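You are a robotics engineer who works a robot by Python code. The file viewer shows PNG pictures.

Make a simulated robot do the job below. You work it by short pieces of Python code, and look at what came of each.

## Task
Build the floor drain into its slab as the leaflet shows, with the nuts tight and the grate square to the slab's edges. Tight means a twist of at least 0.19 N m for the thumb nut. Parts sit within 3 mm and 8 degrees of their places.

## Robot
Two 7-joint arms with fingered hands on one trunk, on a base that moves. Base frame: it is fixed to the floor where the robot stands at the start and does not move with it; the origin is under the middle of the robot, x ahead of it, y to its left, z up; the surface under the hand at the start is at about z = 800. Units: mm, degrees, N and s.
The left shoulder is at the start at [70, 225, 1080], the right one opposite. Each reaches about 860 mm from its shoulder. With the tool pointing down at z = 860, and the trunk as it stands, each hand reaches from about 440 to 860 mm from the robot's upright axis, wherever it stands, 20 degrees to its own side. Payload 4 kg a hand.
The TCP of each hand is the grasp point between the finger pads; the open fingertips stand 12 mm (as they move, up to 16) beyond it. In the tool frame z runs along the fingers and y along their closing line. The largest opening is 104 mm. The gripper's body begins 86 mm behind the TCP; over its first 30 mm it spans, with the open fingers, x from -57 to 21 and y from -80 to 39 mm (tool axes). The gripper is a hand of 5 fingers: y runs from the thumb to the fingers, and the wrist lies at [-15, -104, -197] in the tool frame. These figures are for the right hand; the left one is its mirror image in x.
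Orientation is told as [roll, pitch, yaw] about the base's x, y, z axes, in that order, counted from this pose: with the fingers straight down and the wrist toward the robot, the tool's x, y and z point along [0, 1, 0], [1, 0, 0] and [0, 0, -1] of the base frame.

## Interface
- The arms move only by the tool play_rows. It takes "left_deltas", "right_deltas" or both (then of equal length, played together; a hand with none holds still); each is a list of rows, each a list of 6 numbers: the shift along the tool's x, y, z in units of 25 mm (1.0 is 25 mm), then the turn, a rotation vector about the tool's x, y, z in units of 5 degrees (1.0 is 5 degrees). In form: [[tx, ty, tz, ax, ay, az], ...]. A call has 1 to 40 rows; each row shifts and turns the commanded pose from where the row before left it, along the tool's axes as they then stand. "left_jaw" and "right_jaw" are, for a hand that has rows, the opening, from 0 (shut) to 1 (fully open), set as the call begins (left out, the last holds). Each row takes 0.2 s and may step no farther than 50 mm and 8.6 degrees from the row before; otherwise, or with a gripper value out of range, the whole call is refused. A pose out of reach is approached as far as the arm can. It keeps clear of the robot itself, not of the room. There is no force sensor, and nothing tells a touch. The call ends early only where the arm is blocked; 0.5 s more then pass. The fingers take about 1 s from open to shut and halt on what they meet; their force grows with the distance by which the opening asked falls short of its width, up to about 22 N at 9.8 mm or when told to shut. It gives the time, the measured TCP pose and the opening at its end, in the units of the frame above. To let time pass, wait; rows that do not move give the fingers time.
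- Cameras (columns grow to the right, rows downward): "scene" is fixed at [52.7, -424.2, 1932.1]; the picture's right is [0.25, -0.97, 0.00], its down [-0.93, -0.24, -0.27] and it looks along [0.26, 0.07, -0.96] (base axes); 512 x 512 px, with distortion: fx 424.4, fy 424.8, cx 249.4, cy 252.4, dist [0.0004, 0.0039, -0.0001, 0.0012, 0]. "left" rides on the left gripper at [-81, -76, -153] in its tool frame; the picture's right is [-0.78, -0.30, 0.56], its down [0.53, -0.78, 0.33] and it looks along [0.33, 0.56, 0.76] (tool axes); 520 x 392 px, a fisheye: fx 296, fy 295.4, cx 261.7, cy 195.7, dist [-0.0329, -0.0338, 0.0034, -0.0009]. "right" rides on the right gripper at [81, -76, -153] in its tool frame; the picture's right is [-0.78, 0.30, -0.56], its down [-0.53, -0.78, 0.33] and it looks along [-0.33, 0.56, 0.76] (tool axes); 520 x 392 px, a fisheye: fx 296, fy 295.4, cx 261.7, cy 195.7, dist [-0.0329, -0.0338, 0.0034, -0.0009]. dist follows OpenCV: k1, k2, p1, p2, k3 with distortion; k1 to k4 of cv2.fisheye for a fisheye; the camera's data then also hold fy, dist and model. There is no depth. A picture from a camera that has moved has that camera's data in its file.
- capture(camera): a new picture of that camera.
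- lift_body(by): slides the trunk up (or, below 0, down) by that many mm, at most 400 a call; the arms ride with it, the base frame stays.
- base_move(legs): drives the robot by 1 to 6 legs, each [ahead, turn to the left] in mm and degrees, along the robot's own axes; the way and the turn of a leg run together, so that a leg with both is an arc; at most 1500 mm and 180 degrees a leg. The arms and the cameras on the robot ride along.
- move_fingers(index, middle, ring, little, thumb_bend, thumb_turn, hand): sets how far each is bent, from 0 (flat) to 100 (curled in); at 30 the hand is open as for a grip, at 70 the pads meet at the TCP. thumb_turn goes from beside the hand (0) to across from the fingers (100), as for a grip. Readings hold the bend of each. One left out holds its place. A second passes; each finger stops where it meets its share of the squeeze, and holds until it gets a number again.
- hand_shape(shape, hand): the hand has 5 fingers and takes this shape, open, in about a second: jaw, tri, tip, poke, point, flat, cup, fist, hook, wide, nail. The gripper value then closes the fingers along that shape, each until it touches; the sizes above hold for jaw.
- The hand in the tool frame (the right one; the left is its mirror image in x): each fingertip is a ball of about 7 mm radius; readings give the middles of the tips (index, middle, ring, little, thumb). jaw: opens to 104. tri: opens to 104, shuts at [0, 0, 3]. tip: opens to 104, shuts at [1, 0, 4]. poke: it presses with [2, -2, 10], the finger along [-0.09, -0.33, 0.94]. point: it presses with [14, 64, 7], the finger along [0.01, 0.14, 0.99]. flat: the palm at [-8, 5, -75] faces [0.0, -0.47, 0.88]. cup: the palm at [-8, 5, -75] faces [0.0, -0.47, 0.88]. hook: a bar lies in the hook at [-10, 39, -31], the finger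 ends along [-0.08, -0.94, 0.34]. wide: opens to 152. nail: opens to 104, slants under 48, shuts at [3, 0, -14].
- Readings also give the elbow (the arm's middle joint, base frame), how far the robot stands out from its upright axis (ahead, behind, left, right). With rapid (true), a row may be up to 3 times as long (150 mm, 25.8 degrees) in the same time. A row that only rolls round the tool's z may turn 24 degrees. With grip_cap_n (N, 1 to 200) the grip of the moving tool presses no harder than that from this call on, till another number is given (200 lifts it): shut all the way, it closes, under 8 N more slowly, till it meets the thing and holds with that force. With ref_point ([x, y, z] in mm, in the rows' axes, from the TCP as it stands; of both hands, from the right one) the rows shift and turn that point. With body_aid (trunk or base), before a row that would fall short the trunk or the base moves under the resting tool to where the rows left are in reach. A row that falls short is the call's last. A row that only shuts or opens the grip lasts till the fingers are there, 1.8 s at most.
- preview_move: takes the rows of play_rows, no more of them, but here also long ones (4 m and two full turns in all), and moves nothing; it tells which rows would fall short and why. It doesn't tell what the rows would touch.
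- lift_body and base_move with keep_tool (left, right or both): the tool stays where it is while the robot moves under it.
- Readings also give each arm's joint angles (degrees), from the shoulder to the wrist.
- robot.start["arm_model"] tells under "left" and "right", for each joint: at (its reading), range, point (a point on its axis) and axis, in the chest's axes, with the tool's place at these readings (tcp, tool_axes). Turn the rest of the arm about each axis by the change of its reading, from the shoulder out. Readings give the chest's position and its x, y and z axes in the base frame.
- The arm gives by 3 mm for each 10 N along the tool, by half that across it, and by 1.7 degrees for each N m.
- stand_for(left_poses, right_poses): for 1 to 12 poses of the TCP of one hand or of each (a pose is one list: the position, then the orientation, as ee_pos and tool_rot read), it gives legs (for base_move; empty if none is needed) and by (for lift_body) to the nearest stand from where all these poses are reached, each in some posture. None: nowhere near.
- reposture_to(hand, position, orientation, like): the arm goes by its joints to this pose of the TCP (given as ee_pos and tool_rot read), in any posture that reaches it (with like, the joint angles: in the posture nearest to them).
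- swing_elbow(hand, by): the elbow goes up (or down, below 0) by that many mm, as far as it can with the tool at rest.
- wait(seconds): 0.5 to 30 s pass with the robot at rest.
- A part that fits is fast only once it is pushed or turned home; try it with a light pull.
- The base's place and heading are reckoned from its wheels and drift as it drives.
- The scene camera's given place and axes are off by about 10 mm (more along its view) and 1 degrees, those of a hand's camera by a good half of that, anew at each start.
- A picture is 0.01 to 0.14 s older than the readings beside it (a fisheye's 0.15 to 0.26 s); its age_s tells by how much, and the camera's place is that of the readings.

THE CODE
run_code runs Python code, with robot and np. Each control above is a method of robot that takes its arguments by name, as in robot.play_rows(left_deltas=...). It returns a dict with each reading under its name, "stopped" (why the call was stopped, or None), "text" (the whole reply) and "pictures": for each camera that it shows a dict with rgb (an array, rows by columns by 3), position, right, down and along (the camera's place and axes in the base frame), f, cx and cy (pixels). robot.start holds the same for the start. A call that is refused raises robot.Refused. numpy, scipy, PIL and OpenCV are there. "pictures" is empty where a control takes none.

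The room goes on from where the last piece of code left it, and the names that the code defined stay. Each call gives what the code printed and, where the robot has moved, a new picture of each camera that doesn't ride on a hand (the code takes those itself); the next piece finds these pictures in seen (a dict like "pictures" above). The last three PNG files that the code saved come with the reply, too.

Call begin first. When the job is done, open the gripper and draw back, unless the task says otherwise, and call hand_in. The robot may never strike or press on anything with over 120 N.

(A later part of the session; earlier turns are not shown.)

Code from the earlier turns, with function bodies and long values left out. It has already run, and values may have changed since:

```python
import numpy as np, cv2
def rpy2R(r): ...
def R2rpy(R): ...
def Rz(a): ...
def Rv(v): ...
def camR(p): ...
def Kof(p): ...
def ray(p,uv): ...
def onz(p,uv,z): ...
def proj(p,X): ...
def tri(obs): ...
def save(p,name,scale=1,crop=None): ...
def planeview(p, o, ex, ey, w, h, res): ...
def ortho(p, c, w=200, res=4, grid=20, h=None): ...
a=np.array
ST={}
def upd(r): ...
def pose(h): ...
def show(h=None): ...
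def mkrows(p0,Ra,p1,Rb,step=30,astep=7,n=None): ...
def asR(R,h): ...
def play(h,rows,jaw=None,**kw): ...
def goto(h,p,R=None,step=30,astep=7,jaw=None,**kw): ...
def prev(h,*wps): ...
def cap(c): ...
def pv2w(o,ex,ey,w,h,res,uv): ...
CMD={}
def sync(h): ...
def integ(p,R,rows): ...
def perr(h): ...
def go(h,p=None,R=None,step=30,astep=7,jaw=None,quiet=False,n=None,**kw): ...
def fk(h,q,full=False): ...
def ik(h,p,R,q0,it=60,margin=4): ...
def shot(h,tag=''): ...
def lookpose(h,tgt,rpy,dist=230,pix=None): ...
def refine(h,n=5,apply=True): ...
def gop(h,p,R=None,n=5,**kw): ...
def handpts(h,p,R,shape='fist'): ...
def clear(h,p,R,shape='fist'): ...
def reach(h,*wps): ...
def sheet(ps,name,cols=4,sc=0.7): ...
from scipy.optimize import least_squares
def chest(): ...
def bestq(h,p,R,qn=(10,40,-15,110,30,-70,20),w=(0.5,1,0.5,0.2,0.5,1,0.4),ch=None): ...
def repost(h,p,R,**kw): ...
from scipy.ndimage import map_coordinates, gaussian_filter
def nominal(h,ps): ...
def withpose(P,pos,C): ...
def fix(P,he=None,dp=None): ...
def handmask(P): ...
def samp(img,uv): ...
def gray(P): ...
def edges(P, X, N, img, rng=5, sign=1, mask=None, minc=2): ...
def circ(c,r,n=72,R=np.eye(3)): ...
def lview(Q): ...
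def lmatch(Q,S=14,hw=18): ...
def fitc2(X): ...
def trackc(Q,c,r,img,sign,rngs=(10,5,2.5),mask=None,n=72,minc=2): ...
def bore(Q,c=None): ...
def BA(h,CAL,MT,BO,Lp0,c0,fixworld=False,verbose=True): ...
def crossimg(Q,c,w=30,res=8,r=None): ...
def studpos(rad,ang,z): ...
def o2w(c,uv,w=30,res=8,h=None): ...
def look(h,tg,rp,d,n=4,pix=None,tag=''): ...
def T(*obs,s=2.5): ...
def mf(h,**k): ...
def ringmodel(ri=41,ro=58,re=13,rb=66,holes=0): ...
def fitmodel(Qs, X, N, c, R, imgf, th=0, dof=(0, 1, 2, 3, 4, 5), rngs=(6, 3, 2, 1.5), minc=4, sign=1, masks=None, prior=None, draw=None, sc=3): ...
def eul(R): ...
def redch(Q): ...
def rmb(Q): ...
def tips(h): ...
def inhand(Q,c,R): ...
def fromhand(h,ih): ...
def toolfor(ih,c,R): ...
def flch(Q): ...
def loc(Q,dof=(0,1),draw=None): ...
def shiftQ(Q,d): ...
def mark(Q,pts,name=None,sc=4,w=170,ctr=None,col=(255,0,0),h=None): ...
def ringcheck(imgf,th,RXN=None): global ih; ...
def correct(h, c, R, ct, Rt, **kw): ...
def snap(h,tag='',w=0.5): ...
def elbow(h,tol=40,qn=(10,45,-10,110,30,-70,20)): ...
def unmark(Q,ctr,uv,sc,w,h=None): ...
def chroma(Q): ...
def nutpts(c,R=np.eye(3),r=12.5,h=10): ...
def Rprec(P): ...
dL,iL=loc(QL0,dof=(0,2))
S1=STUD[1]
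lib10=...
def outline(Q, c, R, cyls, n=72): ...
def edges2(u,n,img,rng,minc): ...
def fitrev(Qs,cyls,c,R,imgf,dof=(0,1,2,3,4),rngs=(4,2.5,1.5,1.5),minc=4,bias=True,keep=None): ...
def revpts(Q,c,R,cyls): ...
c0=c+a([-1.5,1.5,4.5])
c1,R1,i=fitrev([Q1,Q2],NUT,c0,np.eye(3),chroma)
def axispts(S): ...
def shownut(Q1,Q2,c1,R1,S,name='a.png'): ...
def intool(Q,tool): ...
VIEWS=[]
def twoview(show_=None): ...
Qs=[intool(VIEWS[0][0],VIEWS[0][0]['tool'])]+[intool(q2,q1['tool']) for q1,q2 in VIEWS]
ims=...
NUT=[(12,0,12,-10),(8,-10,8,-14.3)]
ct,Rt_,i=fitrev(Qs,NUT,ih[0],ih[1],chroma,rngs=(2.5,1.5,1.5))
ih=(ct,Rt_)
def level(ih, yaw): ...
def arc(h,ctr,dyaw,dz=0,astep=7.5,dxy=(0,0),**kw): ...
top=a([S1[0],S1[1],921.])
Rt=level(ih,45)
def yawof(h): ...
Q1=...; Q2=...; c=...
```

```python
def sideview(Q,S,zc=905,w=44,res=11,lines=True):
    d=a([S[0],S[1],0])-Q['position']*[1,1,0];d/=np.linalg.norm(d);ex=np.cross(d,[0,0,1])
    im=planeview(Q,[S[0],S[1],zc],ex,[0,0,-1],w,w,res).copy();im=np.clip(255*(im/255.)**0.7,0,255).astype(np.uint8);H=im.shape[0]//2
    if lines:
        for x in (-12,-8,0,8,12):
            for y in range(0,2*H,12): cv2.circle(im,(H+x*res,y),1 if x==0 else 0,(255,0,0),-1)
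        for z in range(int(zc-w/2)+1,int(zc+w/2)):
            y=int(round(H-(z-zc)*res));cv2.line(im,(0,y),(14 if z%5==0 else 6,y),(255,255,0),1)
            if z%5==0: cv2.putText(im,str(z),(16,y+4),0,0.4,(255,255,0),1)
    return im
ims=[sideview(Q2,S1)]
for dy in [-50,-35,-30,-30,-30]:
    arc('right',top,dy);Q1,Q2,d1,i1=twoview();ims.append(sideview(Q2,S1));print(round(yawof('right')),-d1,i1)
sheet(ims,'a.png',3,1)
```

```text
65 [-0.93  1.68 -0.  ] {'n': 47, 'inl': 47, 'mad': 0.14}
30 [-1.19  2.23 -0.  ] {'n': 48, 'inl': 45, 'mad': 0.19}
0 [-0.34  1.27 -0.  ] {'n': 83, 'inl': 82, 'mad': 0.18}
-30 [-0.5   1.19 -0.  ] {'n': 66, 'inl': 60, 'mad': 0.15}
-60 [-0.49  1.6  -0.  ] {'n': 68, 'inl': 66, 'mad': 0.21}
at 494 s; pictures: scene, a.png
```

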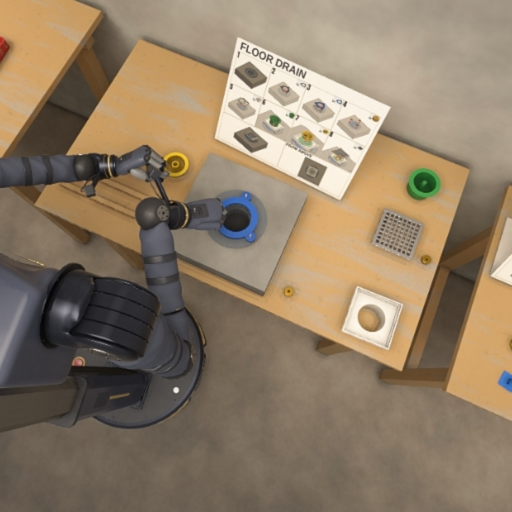

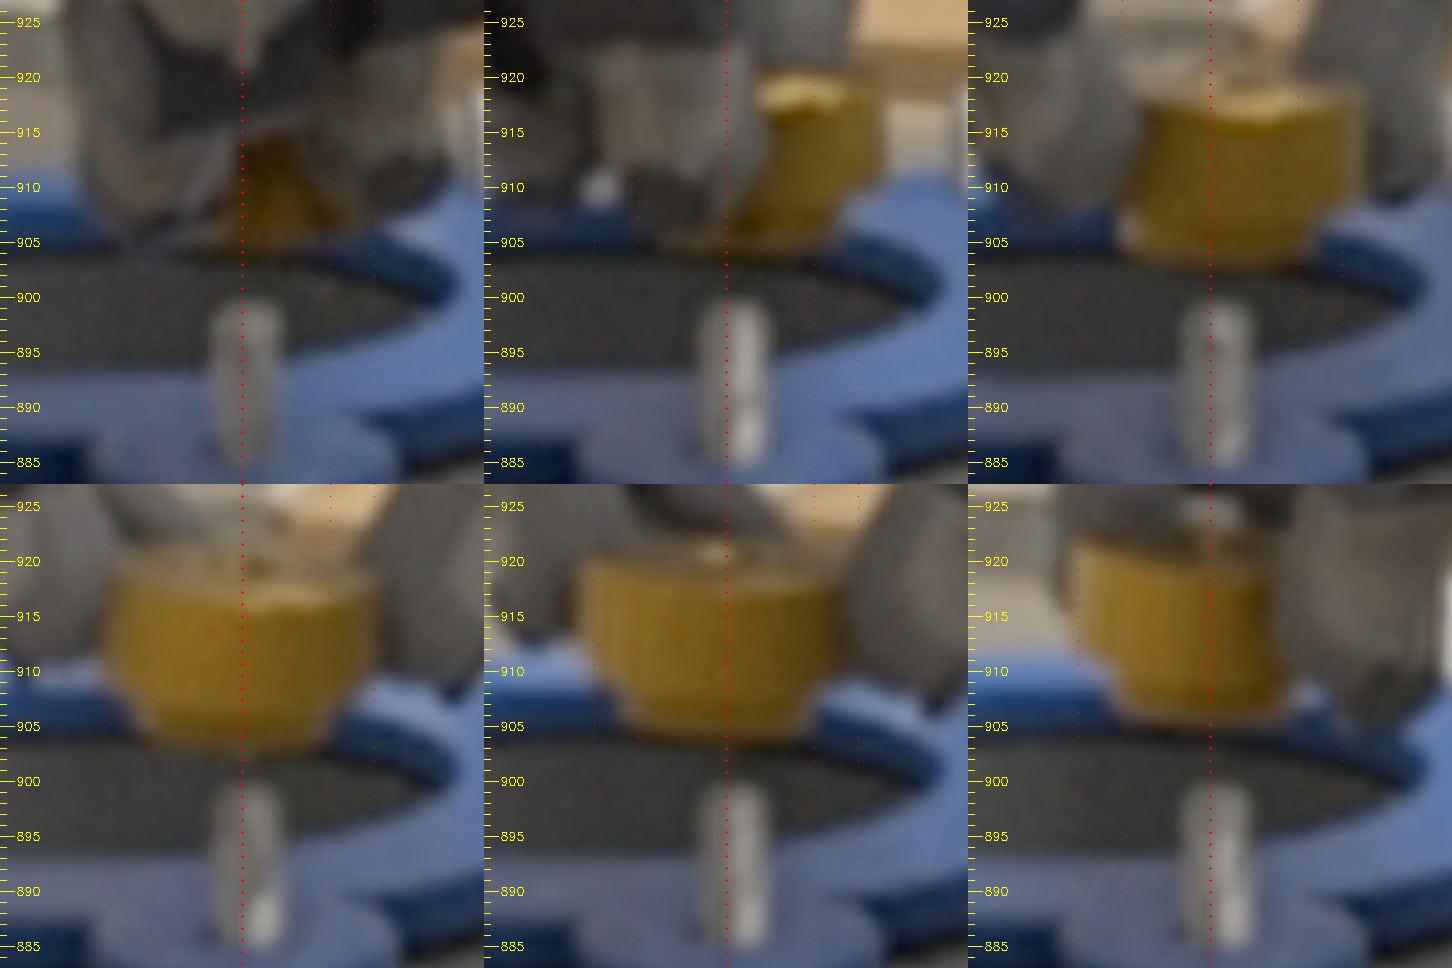

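```python
NUT=[(12.3,-0.5,12.3,-9.7),(8.2,-10,8.2,-14.3)]
def axR(z):
    z=a(z,float);z/=np.linalg.norm(z);x=np.cross([1,0,0],z);x/=np.linalg.norm(x);return np.c_[x,np.cross(z,x),z]
ih=(a([6,-3.4,-3.]),axR([0.015,0.042,-1]))
arc('right',top,75)
Rt=level(ih,15);top=a([S1[0],S1[1],917.]);go('right',top-Rt@ih[0],Rt)
def nutcheck(S,name='a.png',zc=903):
    Q1,Q2,d1,i1=twoview();c,Rn=fromhand('right',ih);c=c-d1
    c2,R2,i2=fitrev([Q1,Q2],NUT,c,Rn,chroma,dof=(0,1,2),rngs=(3,1.5,1.5))
    print('yaw',round(yawof('right')),'d1',d1[:2],i1['inl'],'pred',c-a([S[0],S[1],0]),'fit',c2-a([S[0],S[1],0]),i2,'perr',perr('right')[0])
    im=mark(Q1,np.vstack([revpts(Q1,c2,R2,NUT),[[S[0],S[1],c2[2]]]]),None,8,88,ctr=c2)
    if name: sheet([im,sideview(Q2,S,zc,44,16)],name,2,1)
    return c2,Q1,Q2
c2,Q1,Q2=nutcheck(S1)
```

```text
yaw 15 d1 [ 1.72 -0.9 ] 71 pred [ -1.72   0.9  917.  ] fit [ -2.96   1.89 916.71] {'n': [54, 47], 'inl': 86, 'mad': 0.22, 'b': array([ 0.08, -0.4 ])} perr [-2.61  1.49  0.44]
at 497 s; pictures: scene, a.png
```

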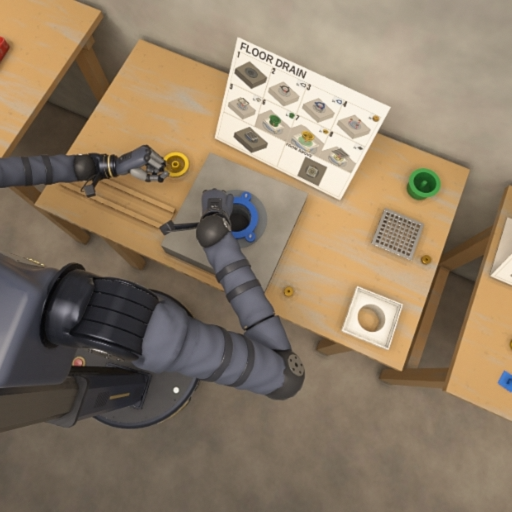

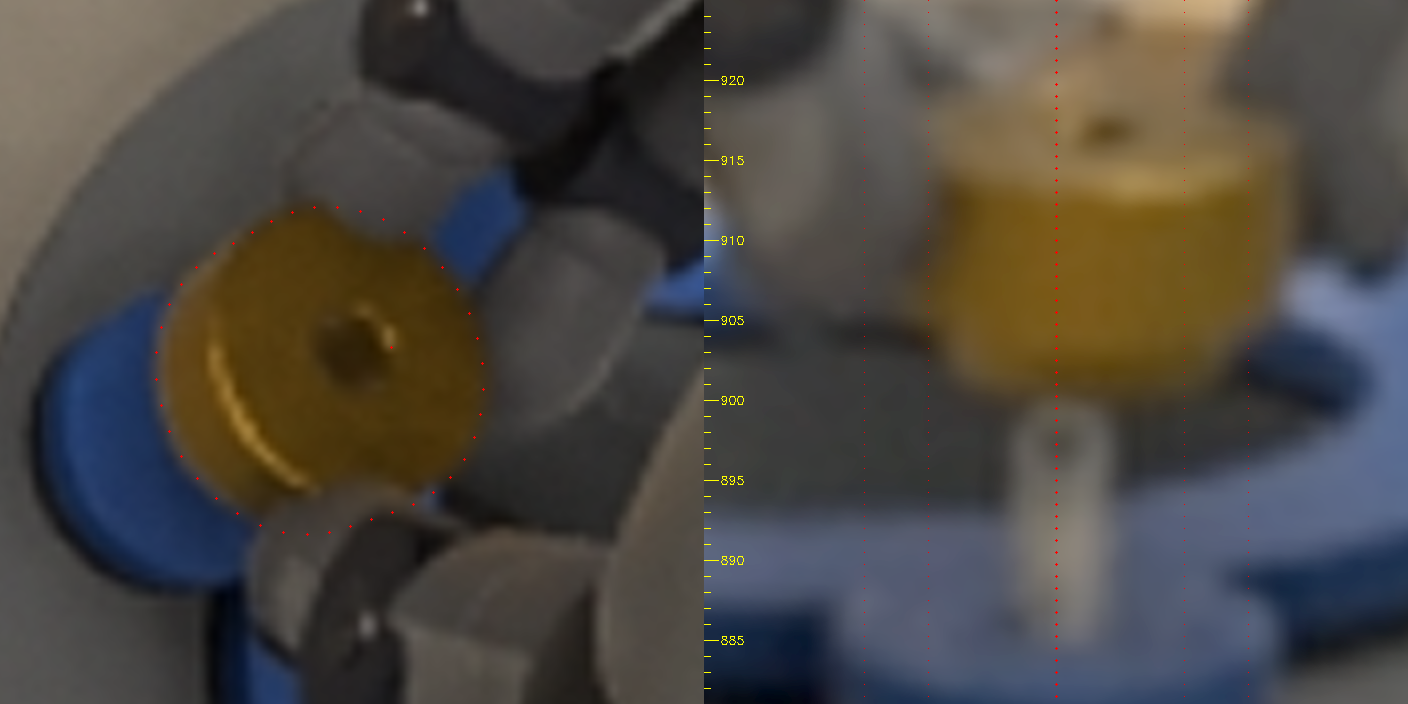

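```python
print(ST['right_fingertips'],ST['right_bend'],ST['right_grip_width'])
c3,R3,i3=fitrev([Q1,Q2],NUT,c2,np.eye(3),chroma,rngs=(3,1.5,1.5));print(c3-S1,eul(R3),i3,inhand(Q1,c3,R3))
Qa=VIEWS[0][0];ca=Qa['tool'][0]+Qa['tool'][1]@ih[0]
sheet([mark(Q,[Q['tool'][0]+Q['tool'][1]@ih[0]],None,7,100) for Q in (Qa,Q1)],'a.png',2,1)
sheet([mark(Q1,revpts(Q1,c3,R3,NUT),None,10,70),mark(Q2,revpts(Q2,c3,R3,NUT),None,14,50)],'b.png',2,1)
```

```text
[[10.2, 13.1, 4.0], [-9.4, 6.8, 2.6], [-25.2, -5.5, -64.7], [-37.4, -6.8, -71.1], [-1.0, -19.3, 2.4]] [65.0, 70.0, 100.0, 100.0, 62.0, 100.0] 13.3
[-3.22  2.83 20.17] [-8.92  0.08  0.08] {'n': [57, 54], 'inl': 91, 'mad': 0.21, 'b': array([-0.16, -0.15])} (array([ 8.25, -4.35, -3.08]), array([[-0.26,  0.95,  0.16],
       [ 0.97,  0.25,  0.08],
       [ 0.04,  0.18, -0.98]]))
at 497 s; pictures: a.png, b.png
```

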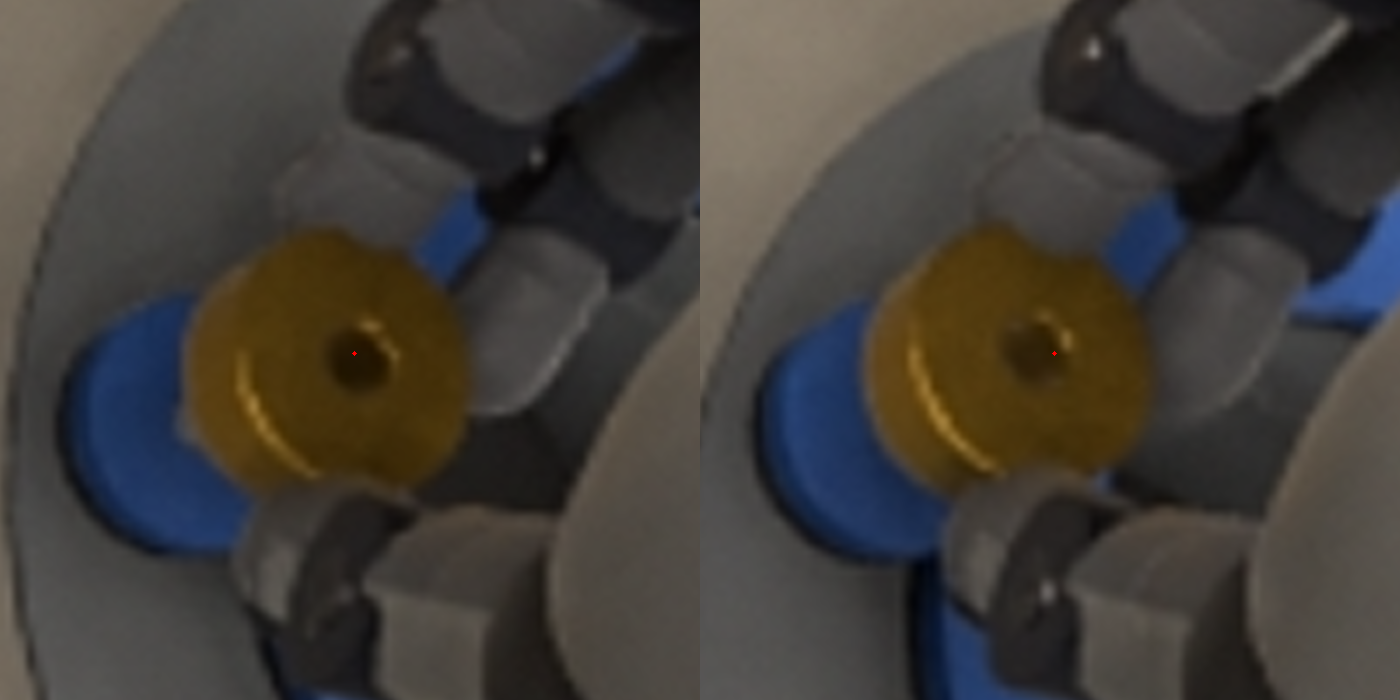

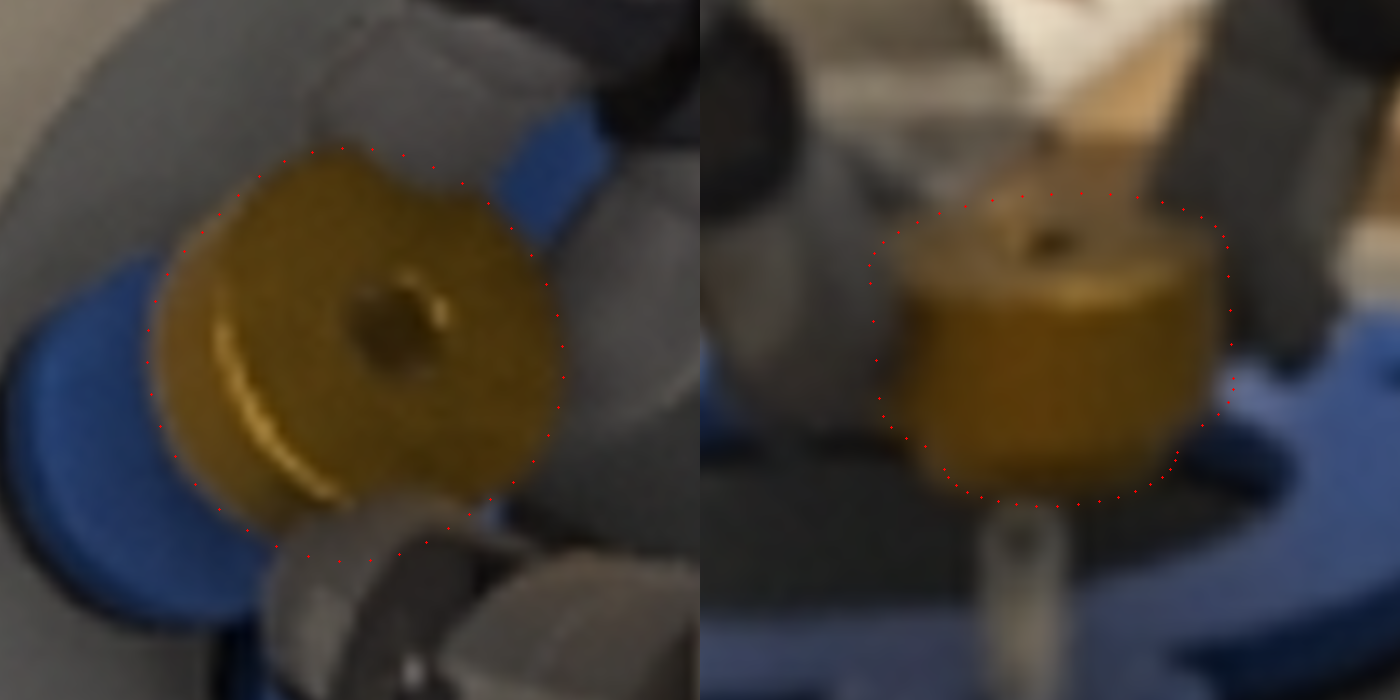

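```python
ih=inhand(Q1,c3,R3)
Rt=rpy2R([0,0,15]);spot=a([372,-195,874+14.5])
p=spot-Rt@ih[0]
print(reach('right',(p+a([0,0,28]),Rt),(p,Rt)))
go('right',CMD['right'][0]+a([0,0,4]))
go('right',p+a([0,0,30]),Rt,step=15);go('right',p+a([0,0,5]),step=8);go('right',p+a([0,0,0.3]),step=1.5)
Q2=shiftQ(snap('left'),dL);im1=sideview(Q2,spot,885,50,12)
go('right',jaw=0.36,n=4,quiet=True);Q2=shiftQ(snap('left'),dL);Q1=snap('right',w=0);print(ST['right_fingertips'],ST['right_grip_width'],perr('right'))
sheet([im1,sideview(Q2,spot,885,50,12)],'a.png',2,1)
c3,R3,i3=fitrev([Q1],NUT,spot,np.eye(3),chroma,dof=(0,1));print(c3,i3,inhand(Q1,c3,R3)[0]);mark(Q1,revpts(Q1,c3,R3,NUT),'b.png',8,110)
```

```text
True
  go err [0.77 5.14 0.28] [ 0.1   0.03 -0.  ]
  go err [-1.53  3.24  1.88] [ 0.1   0.03 -0.  ]
  go err [-0.73  2.94  2.98] [ 0.12 -0.07  0.  ]
[[8.4, 26.0, 3.9], [-8.3, 25.0, 4.1], [-25.2, -6.6, -55.7], [-36.3, -8.3, -62.1], [-0.3, -26.4, 2.3]] 38.5 (array([-1.13,  2.14,  1.88]), array([ 0.1 ,  0.03, -0.  ]))
[ 373.09 -196.08  888.5 ] {'n': [74], 'inl': 68, 'mad': 0.12, 'b': array([-0.3])} [ 6.92 -3.57 -2.78]
at 506 s; pictures: scene, a.png, b.png
```

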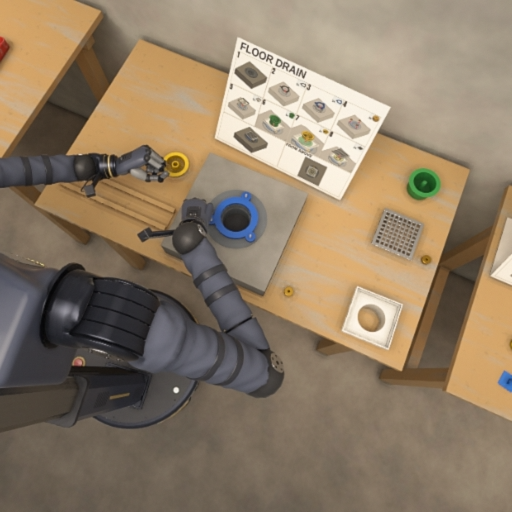

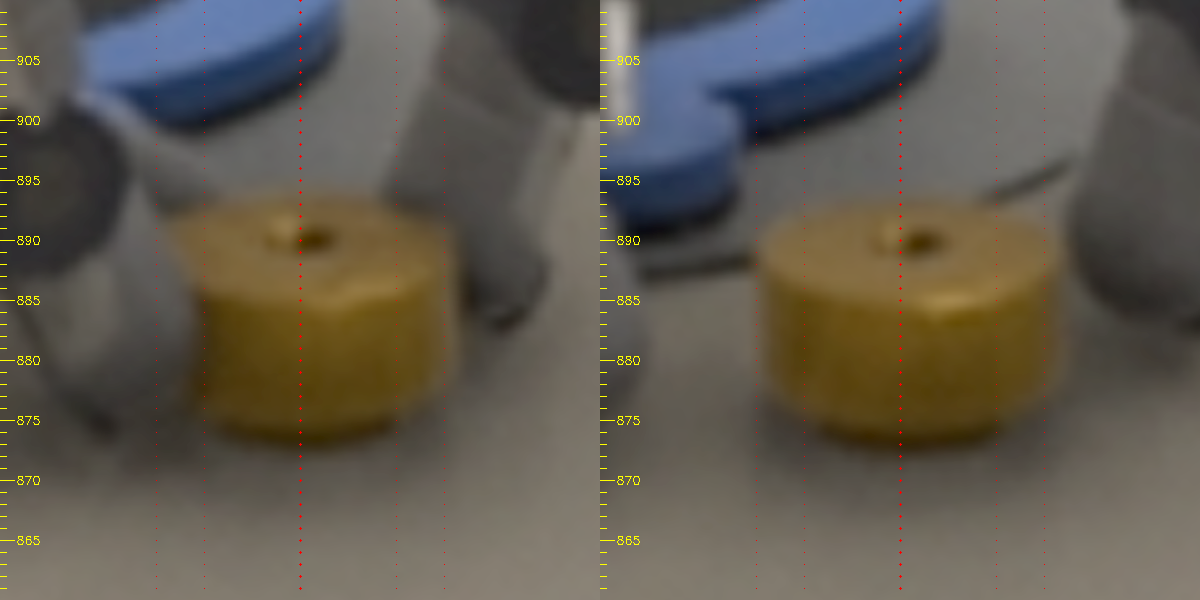

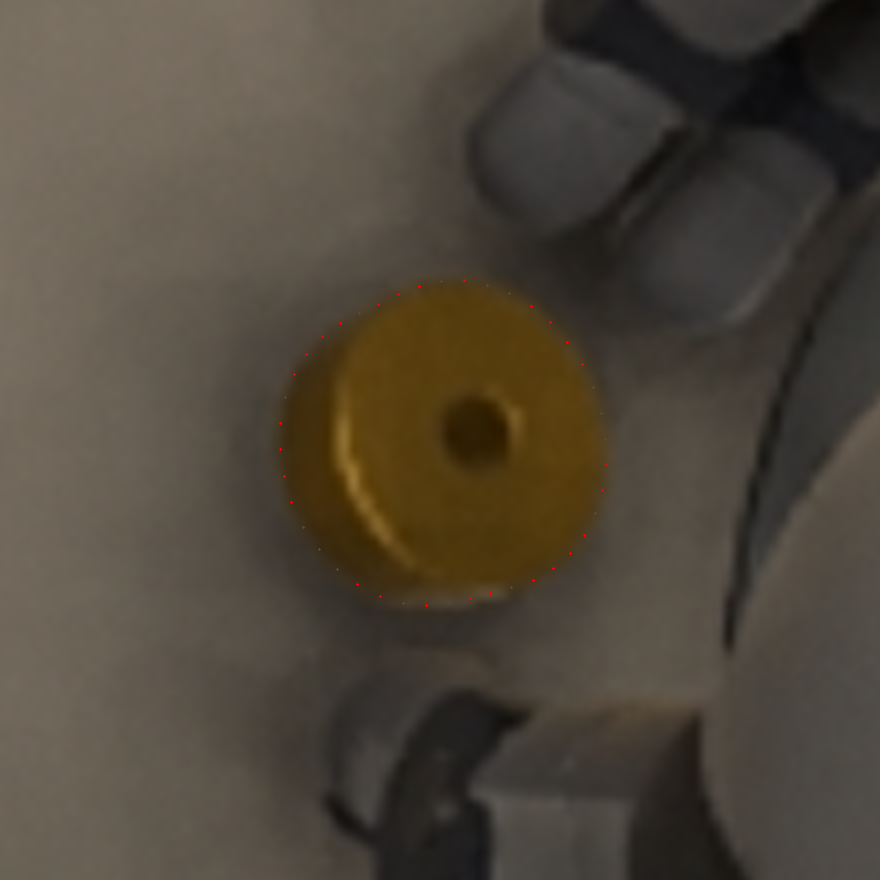

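```python
go('right',CMD['right'][0]+a([0,0,4]),quiet=True)
go('right',CMD['right'][0]+CMD['right'][1]@a([6,-2,0]),quiet=True);print(refine('right',5))
Q1,Q2,d1,i1=twoview();print(d1,i1)
c3,R3,i3=fitrev([Q1,Q2],NUT,a([372,-193,889.5]),np.eye(3),chroma,dof=(0,1,2));print(c3,i3,inhand(Q1,c3,R3)[0],CMD['right'][0])
sheet([mark(Q1,revpts(Q1,c3,R3,NUT),None,8,88),sideview(Q2,c3,885,44,16)],'a.png',2,1)
```

```text
(array([-0.49,  1.8 ,  1.84]), array([ 0.1 ,  0.03, -0.  ]))
[-0.25  0.07  0.  ] {'n': 50, 'inl': 50, 'mad': 0.14}
[ 371.5  -194.35  890.23] {'n': [73, 104], 'inl': 161, 'mad': 0.16, 'b': array([-0.25, -0.23])} [ 1.26 -2.88  1.33] [ 374.36 -194.76  891.56]
at 511 s; pictures: scene, a.png
```

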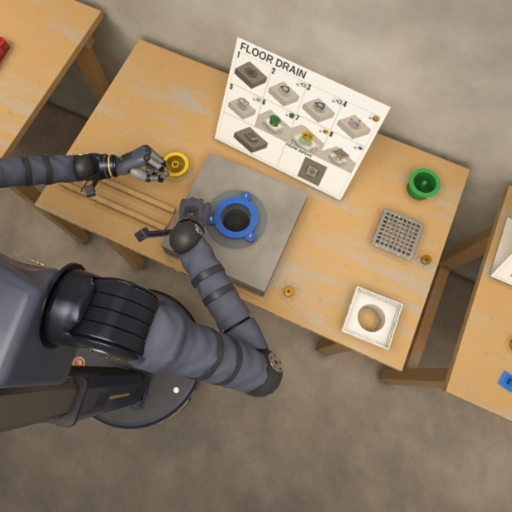

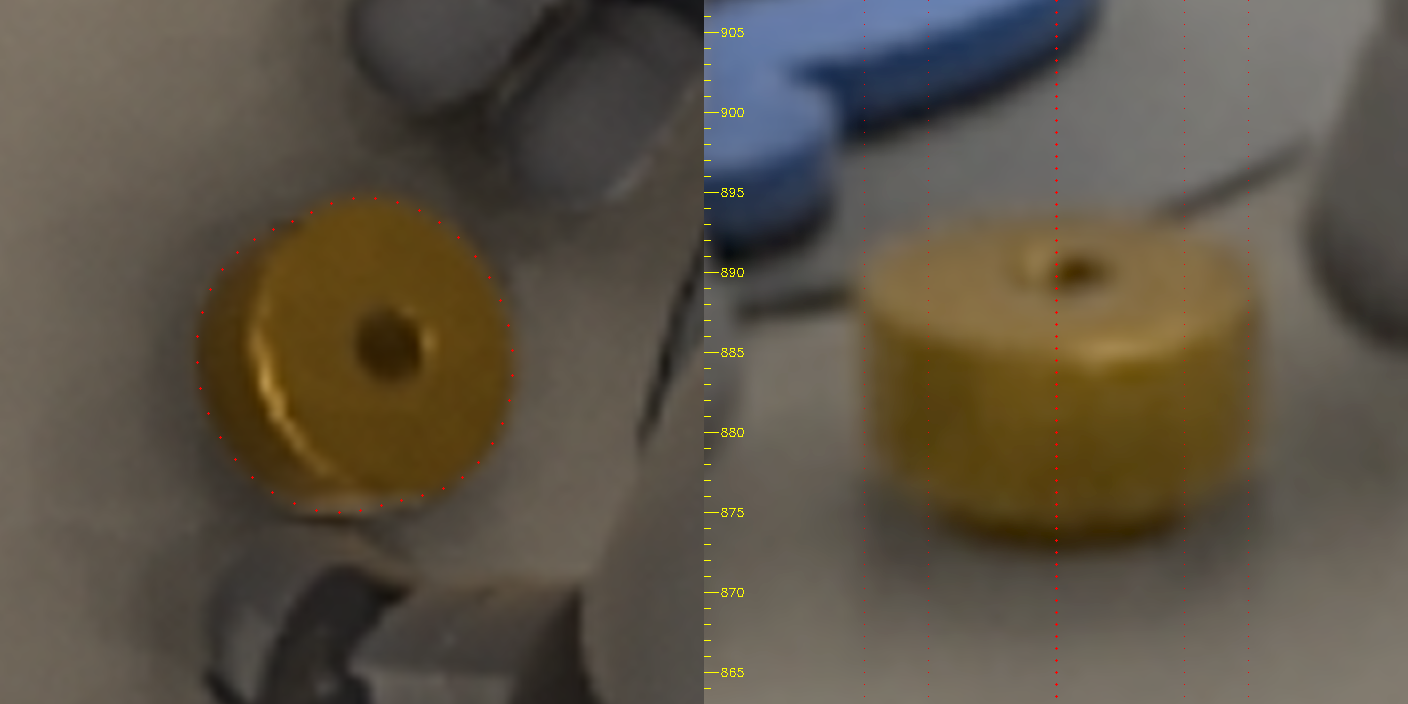

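```python
rel=inhand(Q1,c3,R3)[0]
go('right',CMD['right'][0]+CMD['right'][1]@(rel-a([0,-1.5,-1.8])),quiet=True)
go('right',jaw=0.25,n=3,quiet=True,grip_cap_n=200)
go('right',jaw=0.14,n=5,quiet=True);print(ST['right_fingertips'],ST['right_grip_width'],ST['right_bend'])
def nutfit(c0,R0_=np.eye(3),dof=(0,1,2,3,4),S=None,name='a.png',zc=None):
    Q1,Q2,d1,i1=twoview()
    c,R,i=fitrev([Q1,Q2],NUT,a(c0)-d1,R0_,chroma,dof=dof,rngs=(3,2,1.5,1.5));h=inhand(Q1,c,R)
    print('yaw',round(yawof('right')),'d1',d1[:2],i1['inl'],'c',c if S is None else c-a([S[0],S[1],0]),'lean',np.degrees(R[:2,2]),'ih',h[0],np.degrees(h[1][:2,2]),i)
    if name: sheet([mark(Q1,revpts(Q1,c,R,NUT),None,8,88),sideview(Q2,c if S is None else S,zc or c[2]-8,44,16)],name,2,1)
    return c,R,h
c3,R3,ih=nutfit(c3)
go('right',CMD['right'][0]+a([0,0,8]),step=4,quiet=True)
c3,R3,ih=nutfit(*fromhand('right',ih));upd(robot.wait(seconds=8));c3,R3,ih=nutfit(*fromhand('right',ih),name='b.png');print(ST['right_fingertips'])
```

```text
[[9.6, 15.9, 3.9], [-9.2, 15.7, 4.9], [-24.2, -6.3, -64.0], [-35.5, -6.1, -68.5], [0.3, -16.1, 2.9]] 16.6 [63.0, 64.0, 100.0, 100.0, 64.0, 100.0]
yaw 15 d1 [-0.46  0.09] 54 c [ 373.78 -193.1   890.32] lean [ 1.07 -1.67] ih [ 0.7   0.83 -1.89] [-1.79  0.6 ] {'n': [64, 77], 'inl': 126, 'mad': 0.16, 'b': array([-0.36, -0.24])}
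yaw 15 d1 [ 1.03 -0.76] 52 c [ 371.7  -192.13  898.3 ] lean [-4.07  1.24] ih [ 0.97  0.29 -1.87] [ 2.35 -3.61] {'n': [57, 80], 'inl': 123, 'mad': 0.16, 'b': array([-0.45,  0.21])}
yaw 15 d1 [ 1.03 -0.85] 52 c [ 371.86 -191.3   897.83] lean [-3.02  3.05] ih [ 1.64  0.64 -1.4 ] [ 3.83 -2.13] {'n': [59, 75], 'inl': 112, 'mad': 0.16, 'b': array([-0.39, -0.03])}
[[8.7, 16.6, 3.9], [-9.1, 15.0, 3.3], [-25.3, -5.3, -63.9], [-37.0, -6.9, -69.2], [-0.2, -17.0, 3.3]]
at 526 s; pictures: scene, a.png, b.png
```

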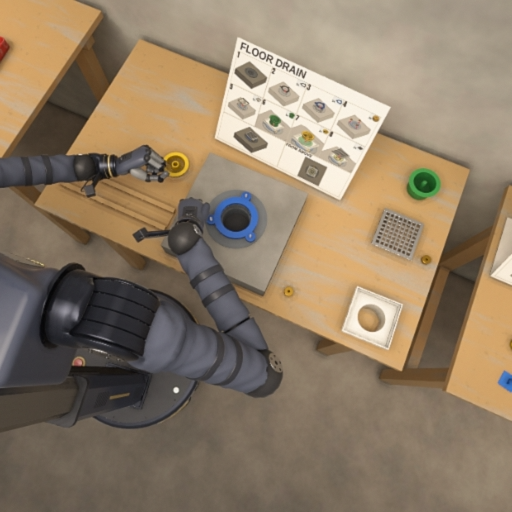

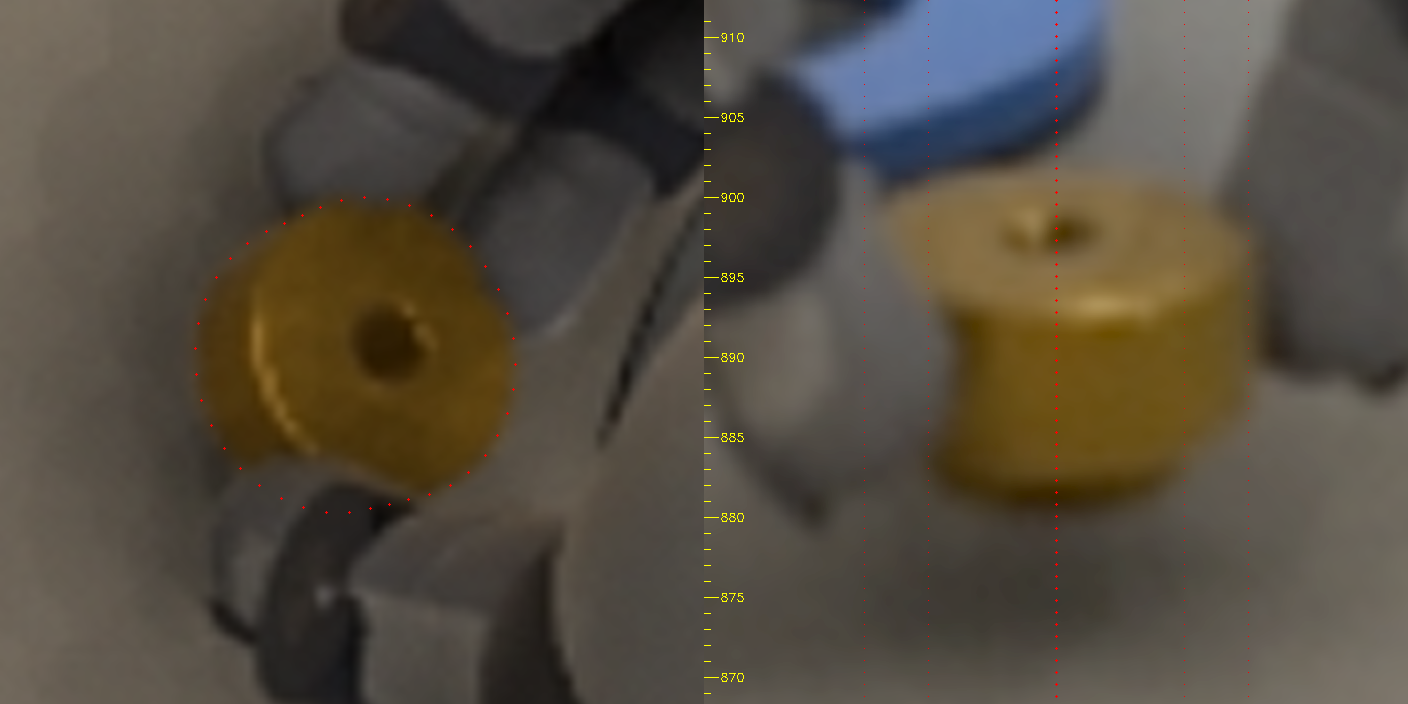

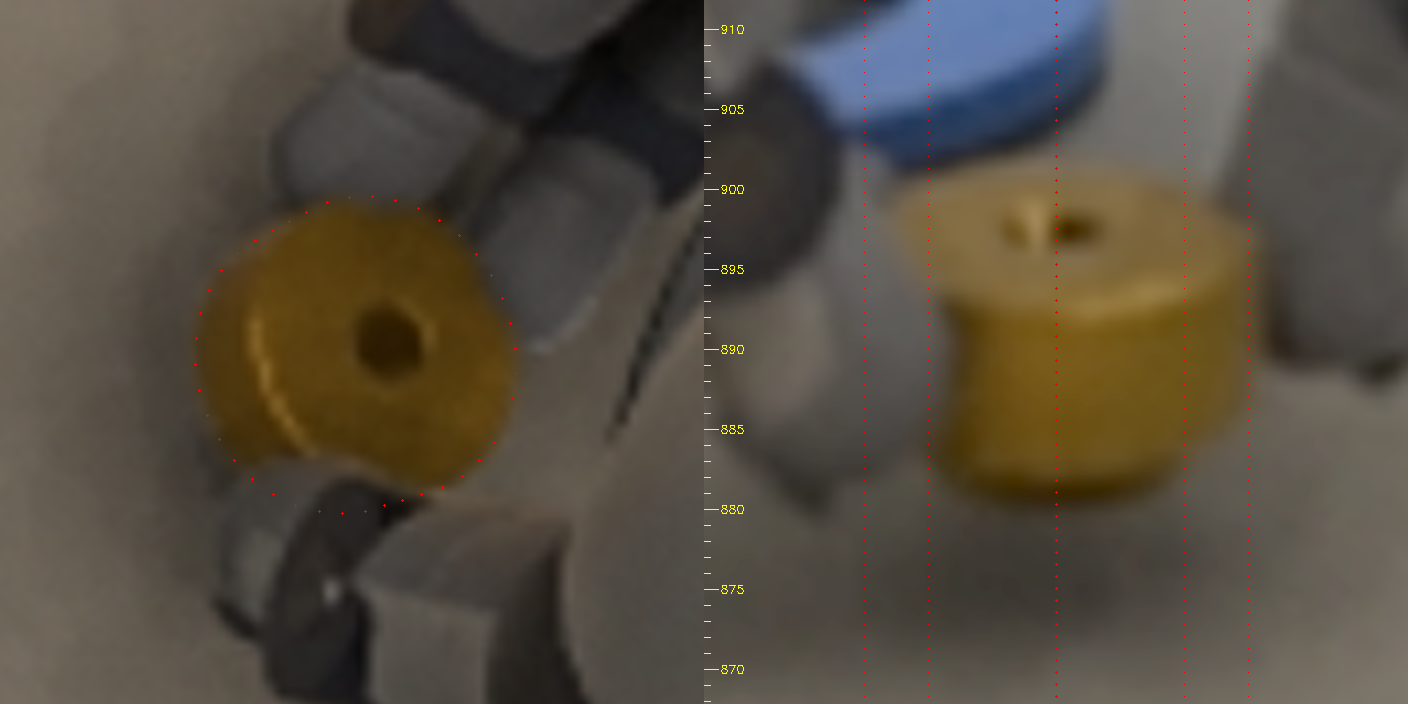

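```python
go('right',CMD['right'][0]+a([0,0,20]),step=10,quiet=True)
ih=(ih[0],axR(ih[1][:,2]*[.8,.8,1]))
Rt=level(ih,15);top=a([S1[0],S1[1],918.]);go('right',top-Rt@ih[0],Rt,step=15,quiet=True)
def servo(S,ztop,n=2,tol=0.5,gain=0.8,off=(0,0)):
    global ih
    for k in range(n):
        c,R,h=nutfit(*fromhand('right',ih),S=S,zc=903);ih=h
        b=c-12*R[:,2];e=a([S[0]+off[0]-b[0],S[1]+off[1]-b[1],ztop-c[2]]);print('   err',e)
        if np.linalg.norm(e[:2])<tol or k==n-1: break
        go('right',CMD['right'][0]+e*gain,quiet=True)
    return c,R,e
c3,R3,e=servo(S1,917,3,off=(-0.3,0))
```

```text
yaw 15 d1 [-0.11  1.08] 81 c [  0.31  -3.28 916.63] lean [  3.89 -12.16] ih [-0.6   0.29 -0.14] [-9.75 -1.07] {'n': [52, 78], 'inl': 101, 'mad': 0.31, 'b': array([0.31, 0.15])}
   err [0.21 0.73 0.37]
yaw 15 d1 [0.28 0.74] 65 c [ -0.65  -0.27 918.37] lean [5.68 0.3 ] ih [ 1.67  0.09 -1.46] [1.88 3.86] {'n': [63, 51], 'inl': 81, 'mad': 0.33, 'b': array([-0.05, -0.16])}
   err [ 1.54  0.33 -1.37]
yaw 15 d1 [-0.37  1.05] 77 c [  1.27  -0.69 917.59] lean [ 8.77 -1.76] ih [ 1.32  0.02 -1.79] [-0.93  6.33] {'n': [64, 54], 'inl': 93, 'mad': 0.31, 'b': array([ 0.18, -0.08])}
   err [ 0.27  0.32 -0.59]
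at 531 s; pictures: scene, a.png
```

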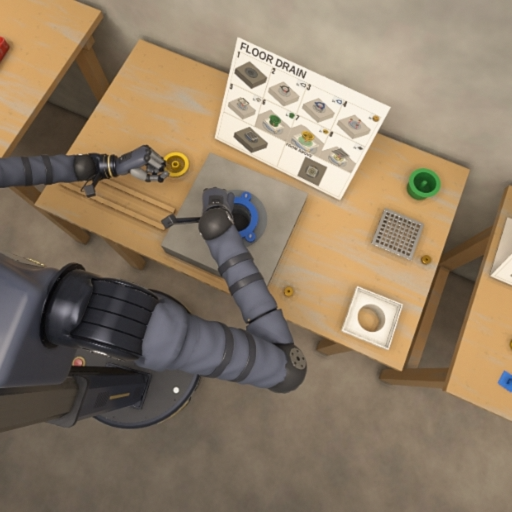

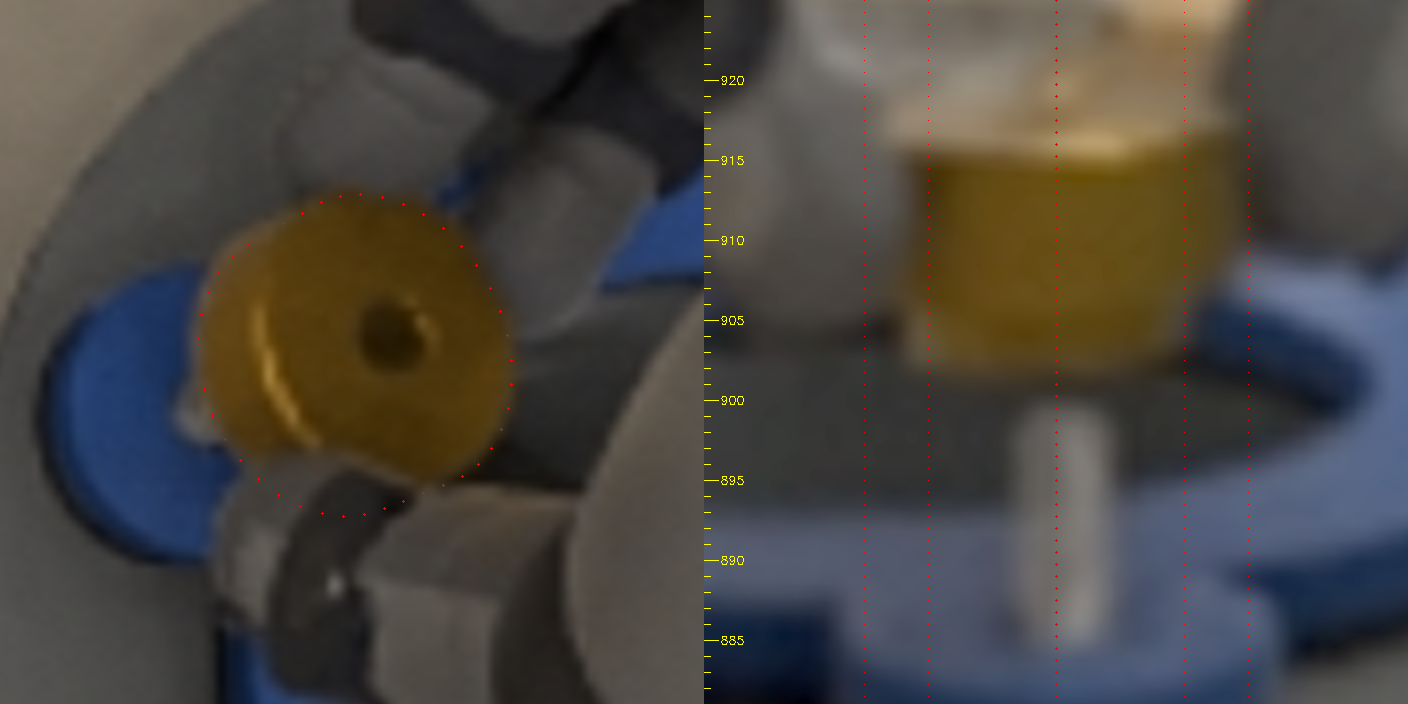

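```python
go('right',CMD['right'][0]+a([-1.0,0.5,0]),quiet=True)
Rn=np.eye(3)
def nutpos(S,c0,name=None,zc=900):
    Q1,Q2,d1,i1=twoview()
    c,R,i=fitrev([Q1,Q2],NUT,a(c0),np.eye(3),chroma,dof=(0,1,2),rngs=(3,2,1.5),keep=lambda qi,X,Xw:(X[:,2]<-2)|(qi==0));h=inhand(Q1,c,R)
    print('yaw',round(yawof('right')),'cmdz %.1f'%CMD['right'][0][2],'d1',d1[:2],i1['inl'],'c',c-a([S[0],S[1],0]),'ih',h[0],i['inl'],'perr',perr('right')[0])
    return c,mark(Q1,revpts(Q1,c,R,NUT),None,6,80),sideview(Q2,S,zc,40,12)
ims=[];c=a([S1[0],S1[1],917.5])
for dz in [0,-3,-2]:
    if dz: go('right',CMD['right'][0]+a([0,0,dz]),step=1,quiet=True)
    c,i1_,i2_=nutpos(S1,c+a([0,0,dz]));ims.append((i1_,i2_))
sheet([i[0] for i in ims]+[i[1] for i in ims],'a.png',3,1)
```

```text
yaw 15 cmdz 915.7 d1 [-0.43  1.14] 77 c [ -1.     0.36 918.27] ih [ 2.32 -1.12 -2.38] 70 perr [ 0.5  -0.02  0.37]
yaw 15 cmdz 912.7 d1 [0.41 0.88] 77 c [ -1.96   1.08 916.05] ih [ 2.83 -1.14 -3.13] 69 perr [-0.6  -0.22  1.27]
yaw 15 cmdz 910.7 d1 [-0.63  0.28] 76 c [ -0.96   1.88 914.33] ih [ 3.06 -1.13 -3.4 ] 79 perr [-0.1  -0.02  0.87]
at 534 s; pictures: scene, a.png
```

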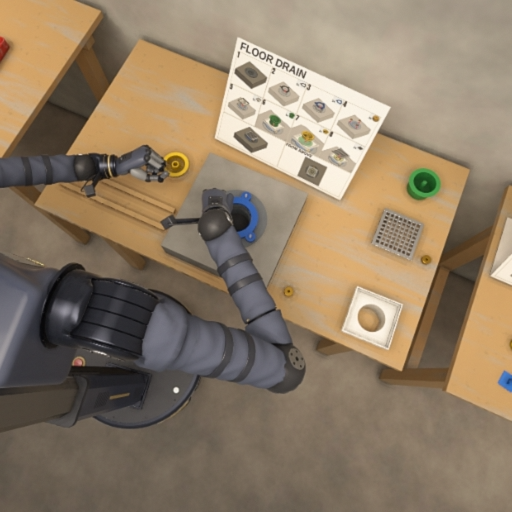

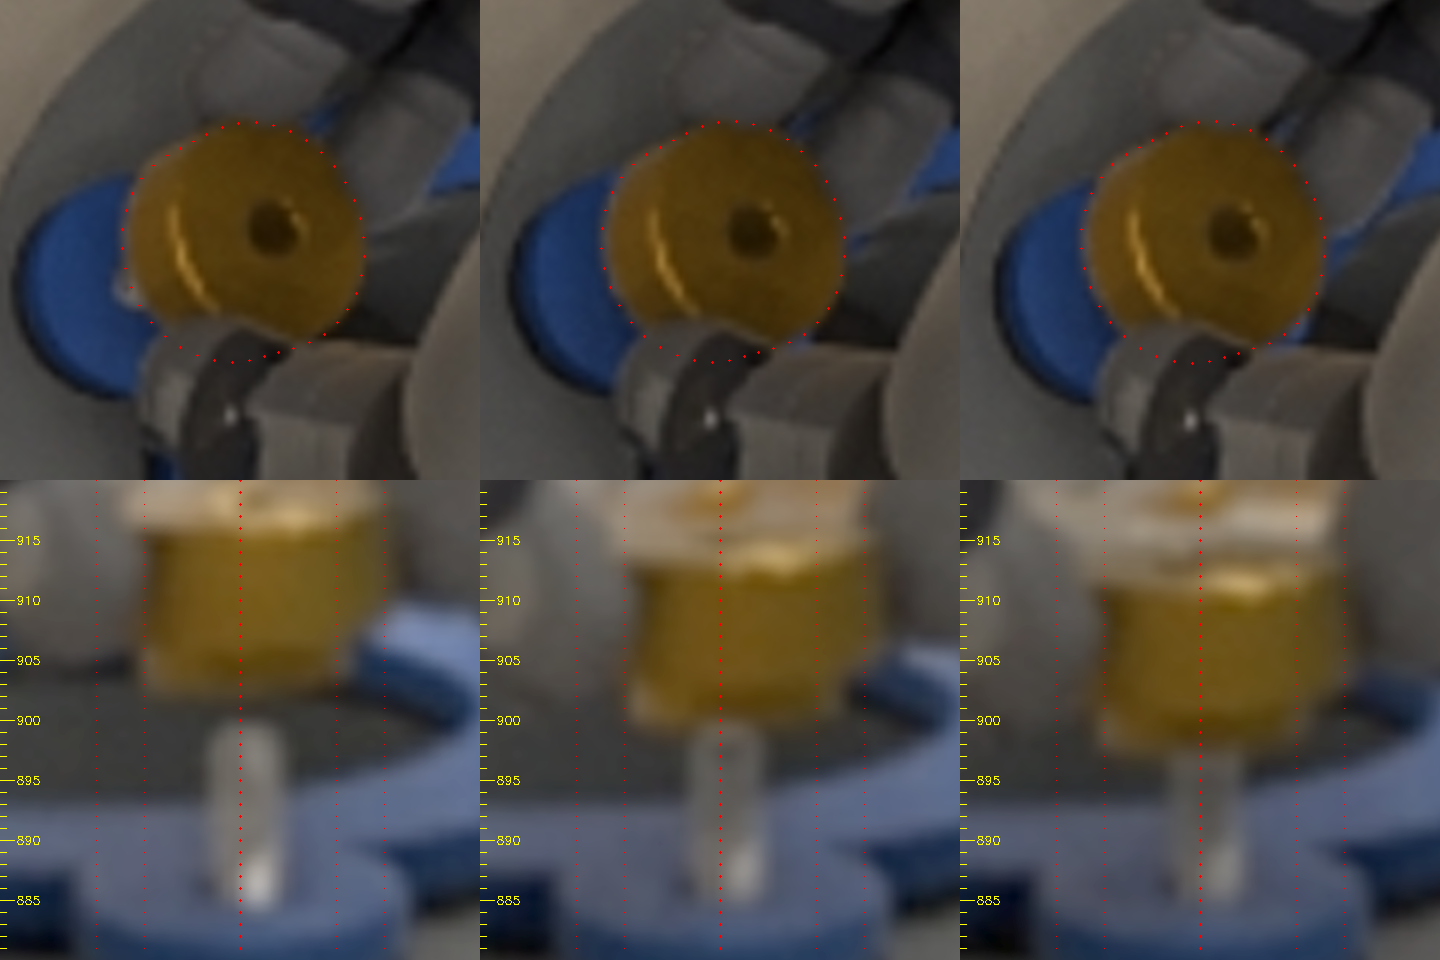

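```python
def nutz(Q2,S,z0,rng=4):
    # height of the collar's front bottom edge, converted to the nut's bottom centre
    d=a([S[0],S[1],0])-Q2['position']*[1,1,0];d/=np.linalg.norm(d);ex=np.cross(d,[0,0,1])
    zs=np.arange(z0-rng,z0+rng,0.1);xs=np.arange(3.8,6.1,.5);xs=np.r_[-xs,xs]
    X=a([S[0],S[1],0])+xs[None,:,None]*ex-np.sqrt(8.2**2-xs**2)[None,:,None]*d+zs[:,None,None]*a([0,0,1.])
    v=samp(rmb(Q2),proj(Q2,X.reshape(-1,3))).reshape(len(zs),-1).mean(1);g=np.gradient(gaussian_filter(v,4))
    return round(float(zs[g.argmax()]),1)
go('right',CMD['right'][0]+a([0.2,-0.7,0]),quiet=True)
ims=[];zb=898.5
for dz in [0,-1,-1,-1]:
    if dz: go('right',CMD['right'][0]+a([0,0,dz]),step=1,quiet=True)
    Q1,Q2,d1,i1=twoview();zb=nutz(Q2,S1,zb)
    c,R,i=fitrev([Q1],NUT,[S1[0],S1[1],zb+14.5],np.eye(3),chroma,dof=(0,1));print('cmdz',CMD['right'][0][2].round(1),'bottom',zb,'c',c-S1,'ih',inhand(Q1,c,R)[0],d1,perr('right')[0])
    ims.append(sideview(Q2,S1,900,36,10))
sheet(ims,'a.png',4,1);mark(Q1,revpts(Q1,c,R,NUT),'b.png',8,88)
```

```text
cmdz 910.7 bottom 898.0 c [-0.41  1.1  15.6 ] ih [ 2.01  0.02 -1.66] [ 0.32 -0.27  0.  ] [-0.2   0.88 -0.43]
cmdz 909.7 bottom 897.7 c [-0.67  0.89 15.3 ] ih [ 2.52 -0.41 -2.32] [0.06 0.3  0.  ] [-0.    0.58  0.07]
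cmdz 908.7 bottom 897.1 c [-0.56  0.62 14.7 ] ih [ 2.73 -0.65 -2.71] [-0.31  0.69  0.  ] [-0.   -1.42  0.47]
cmdz 907.7 bottom 896.1 c [-0.51  0.63 13.7 ] ih [ 2.72 -0.7  -2.7 ] [-0.41  0.65  0.  ] [ 0.7  -1.52  0.97]
at 538 s; pictures: scene, a.png, b.png
```

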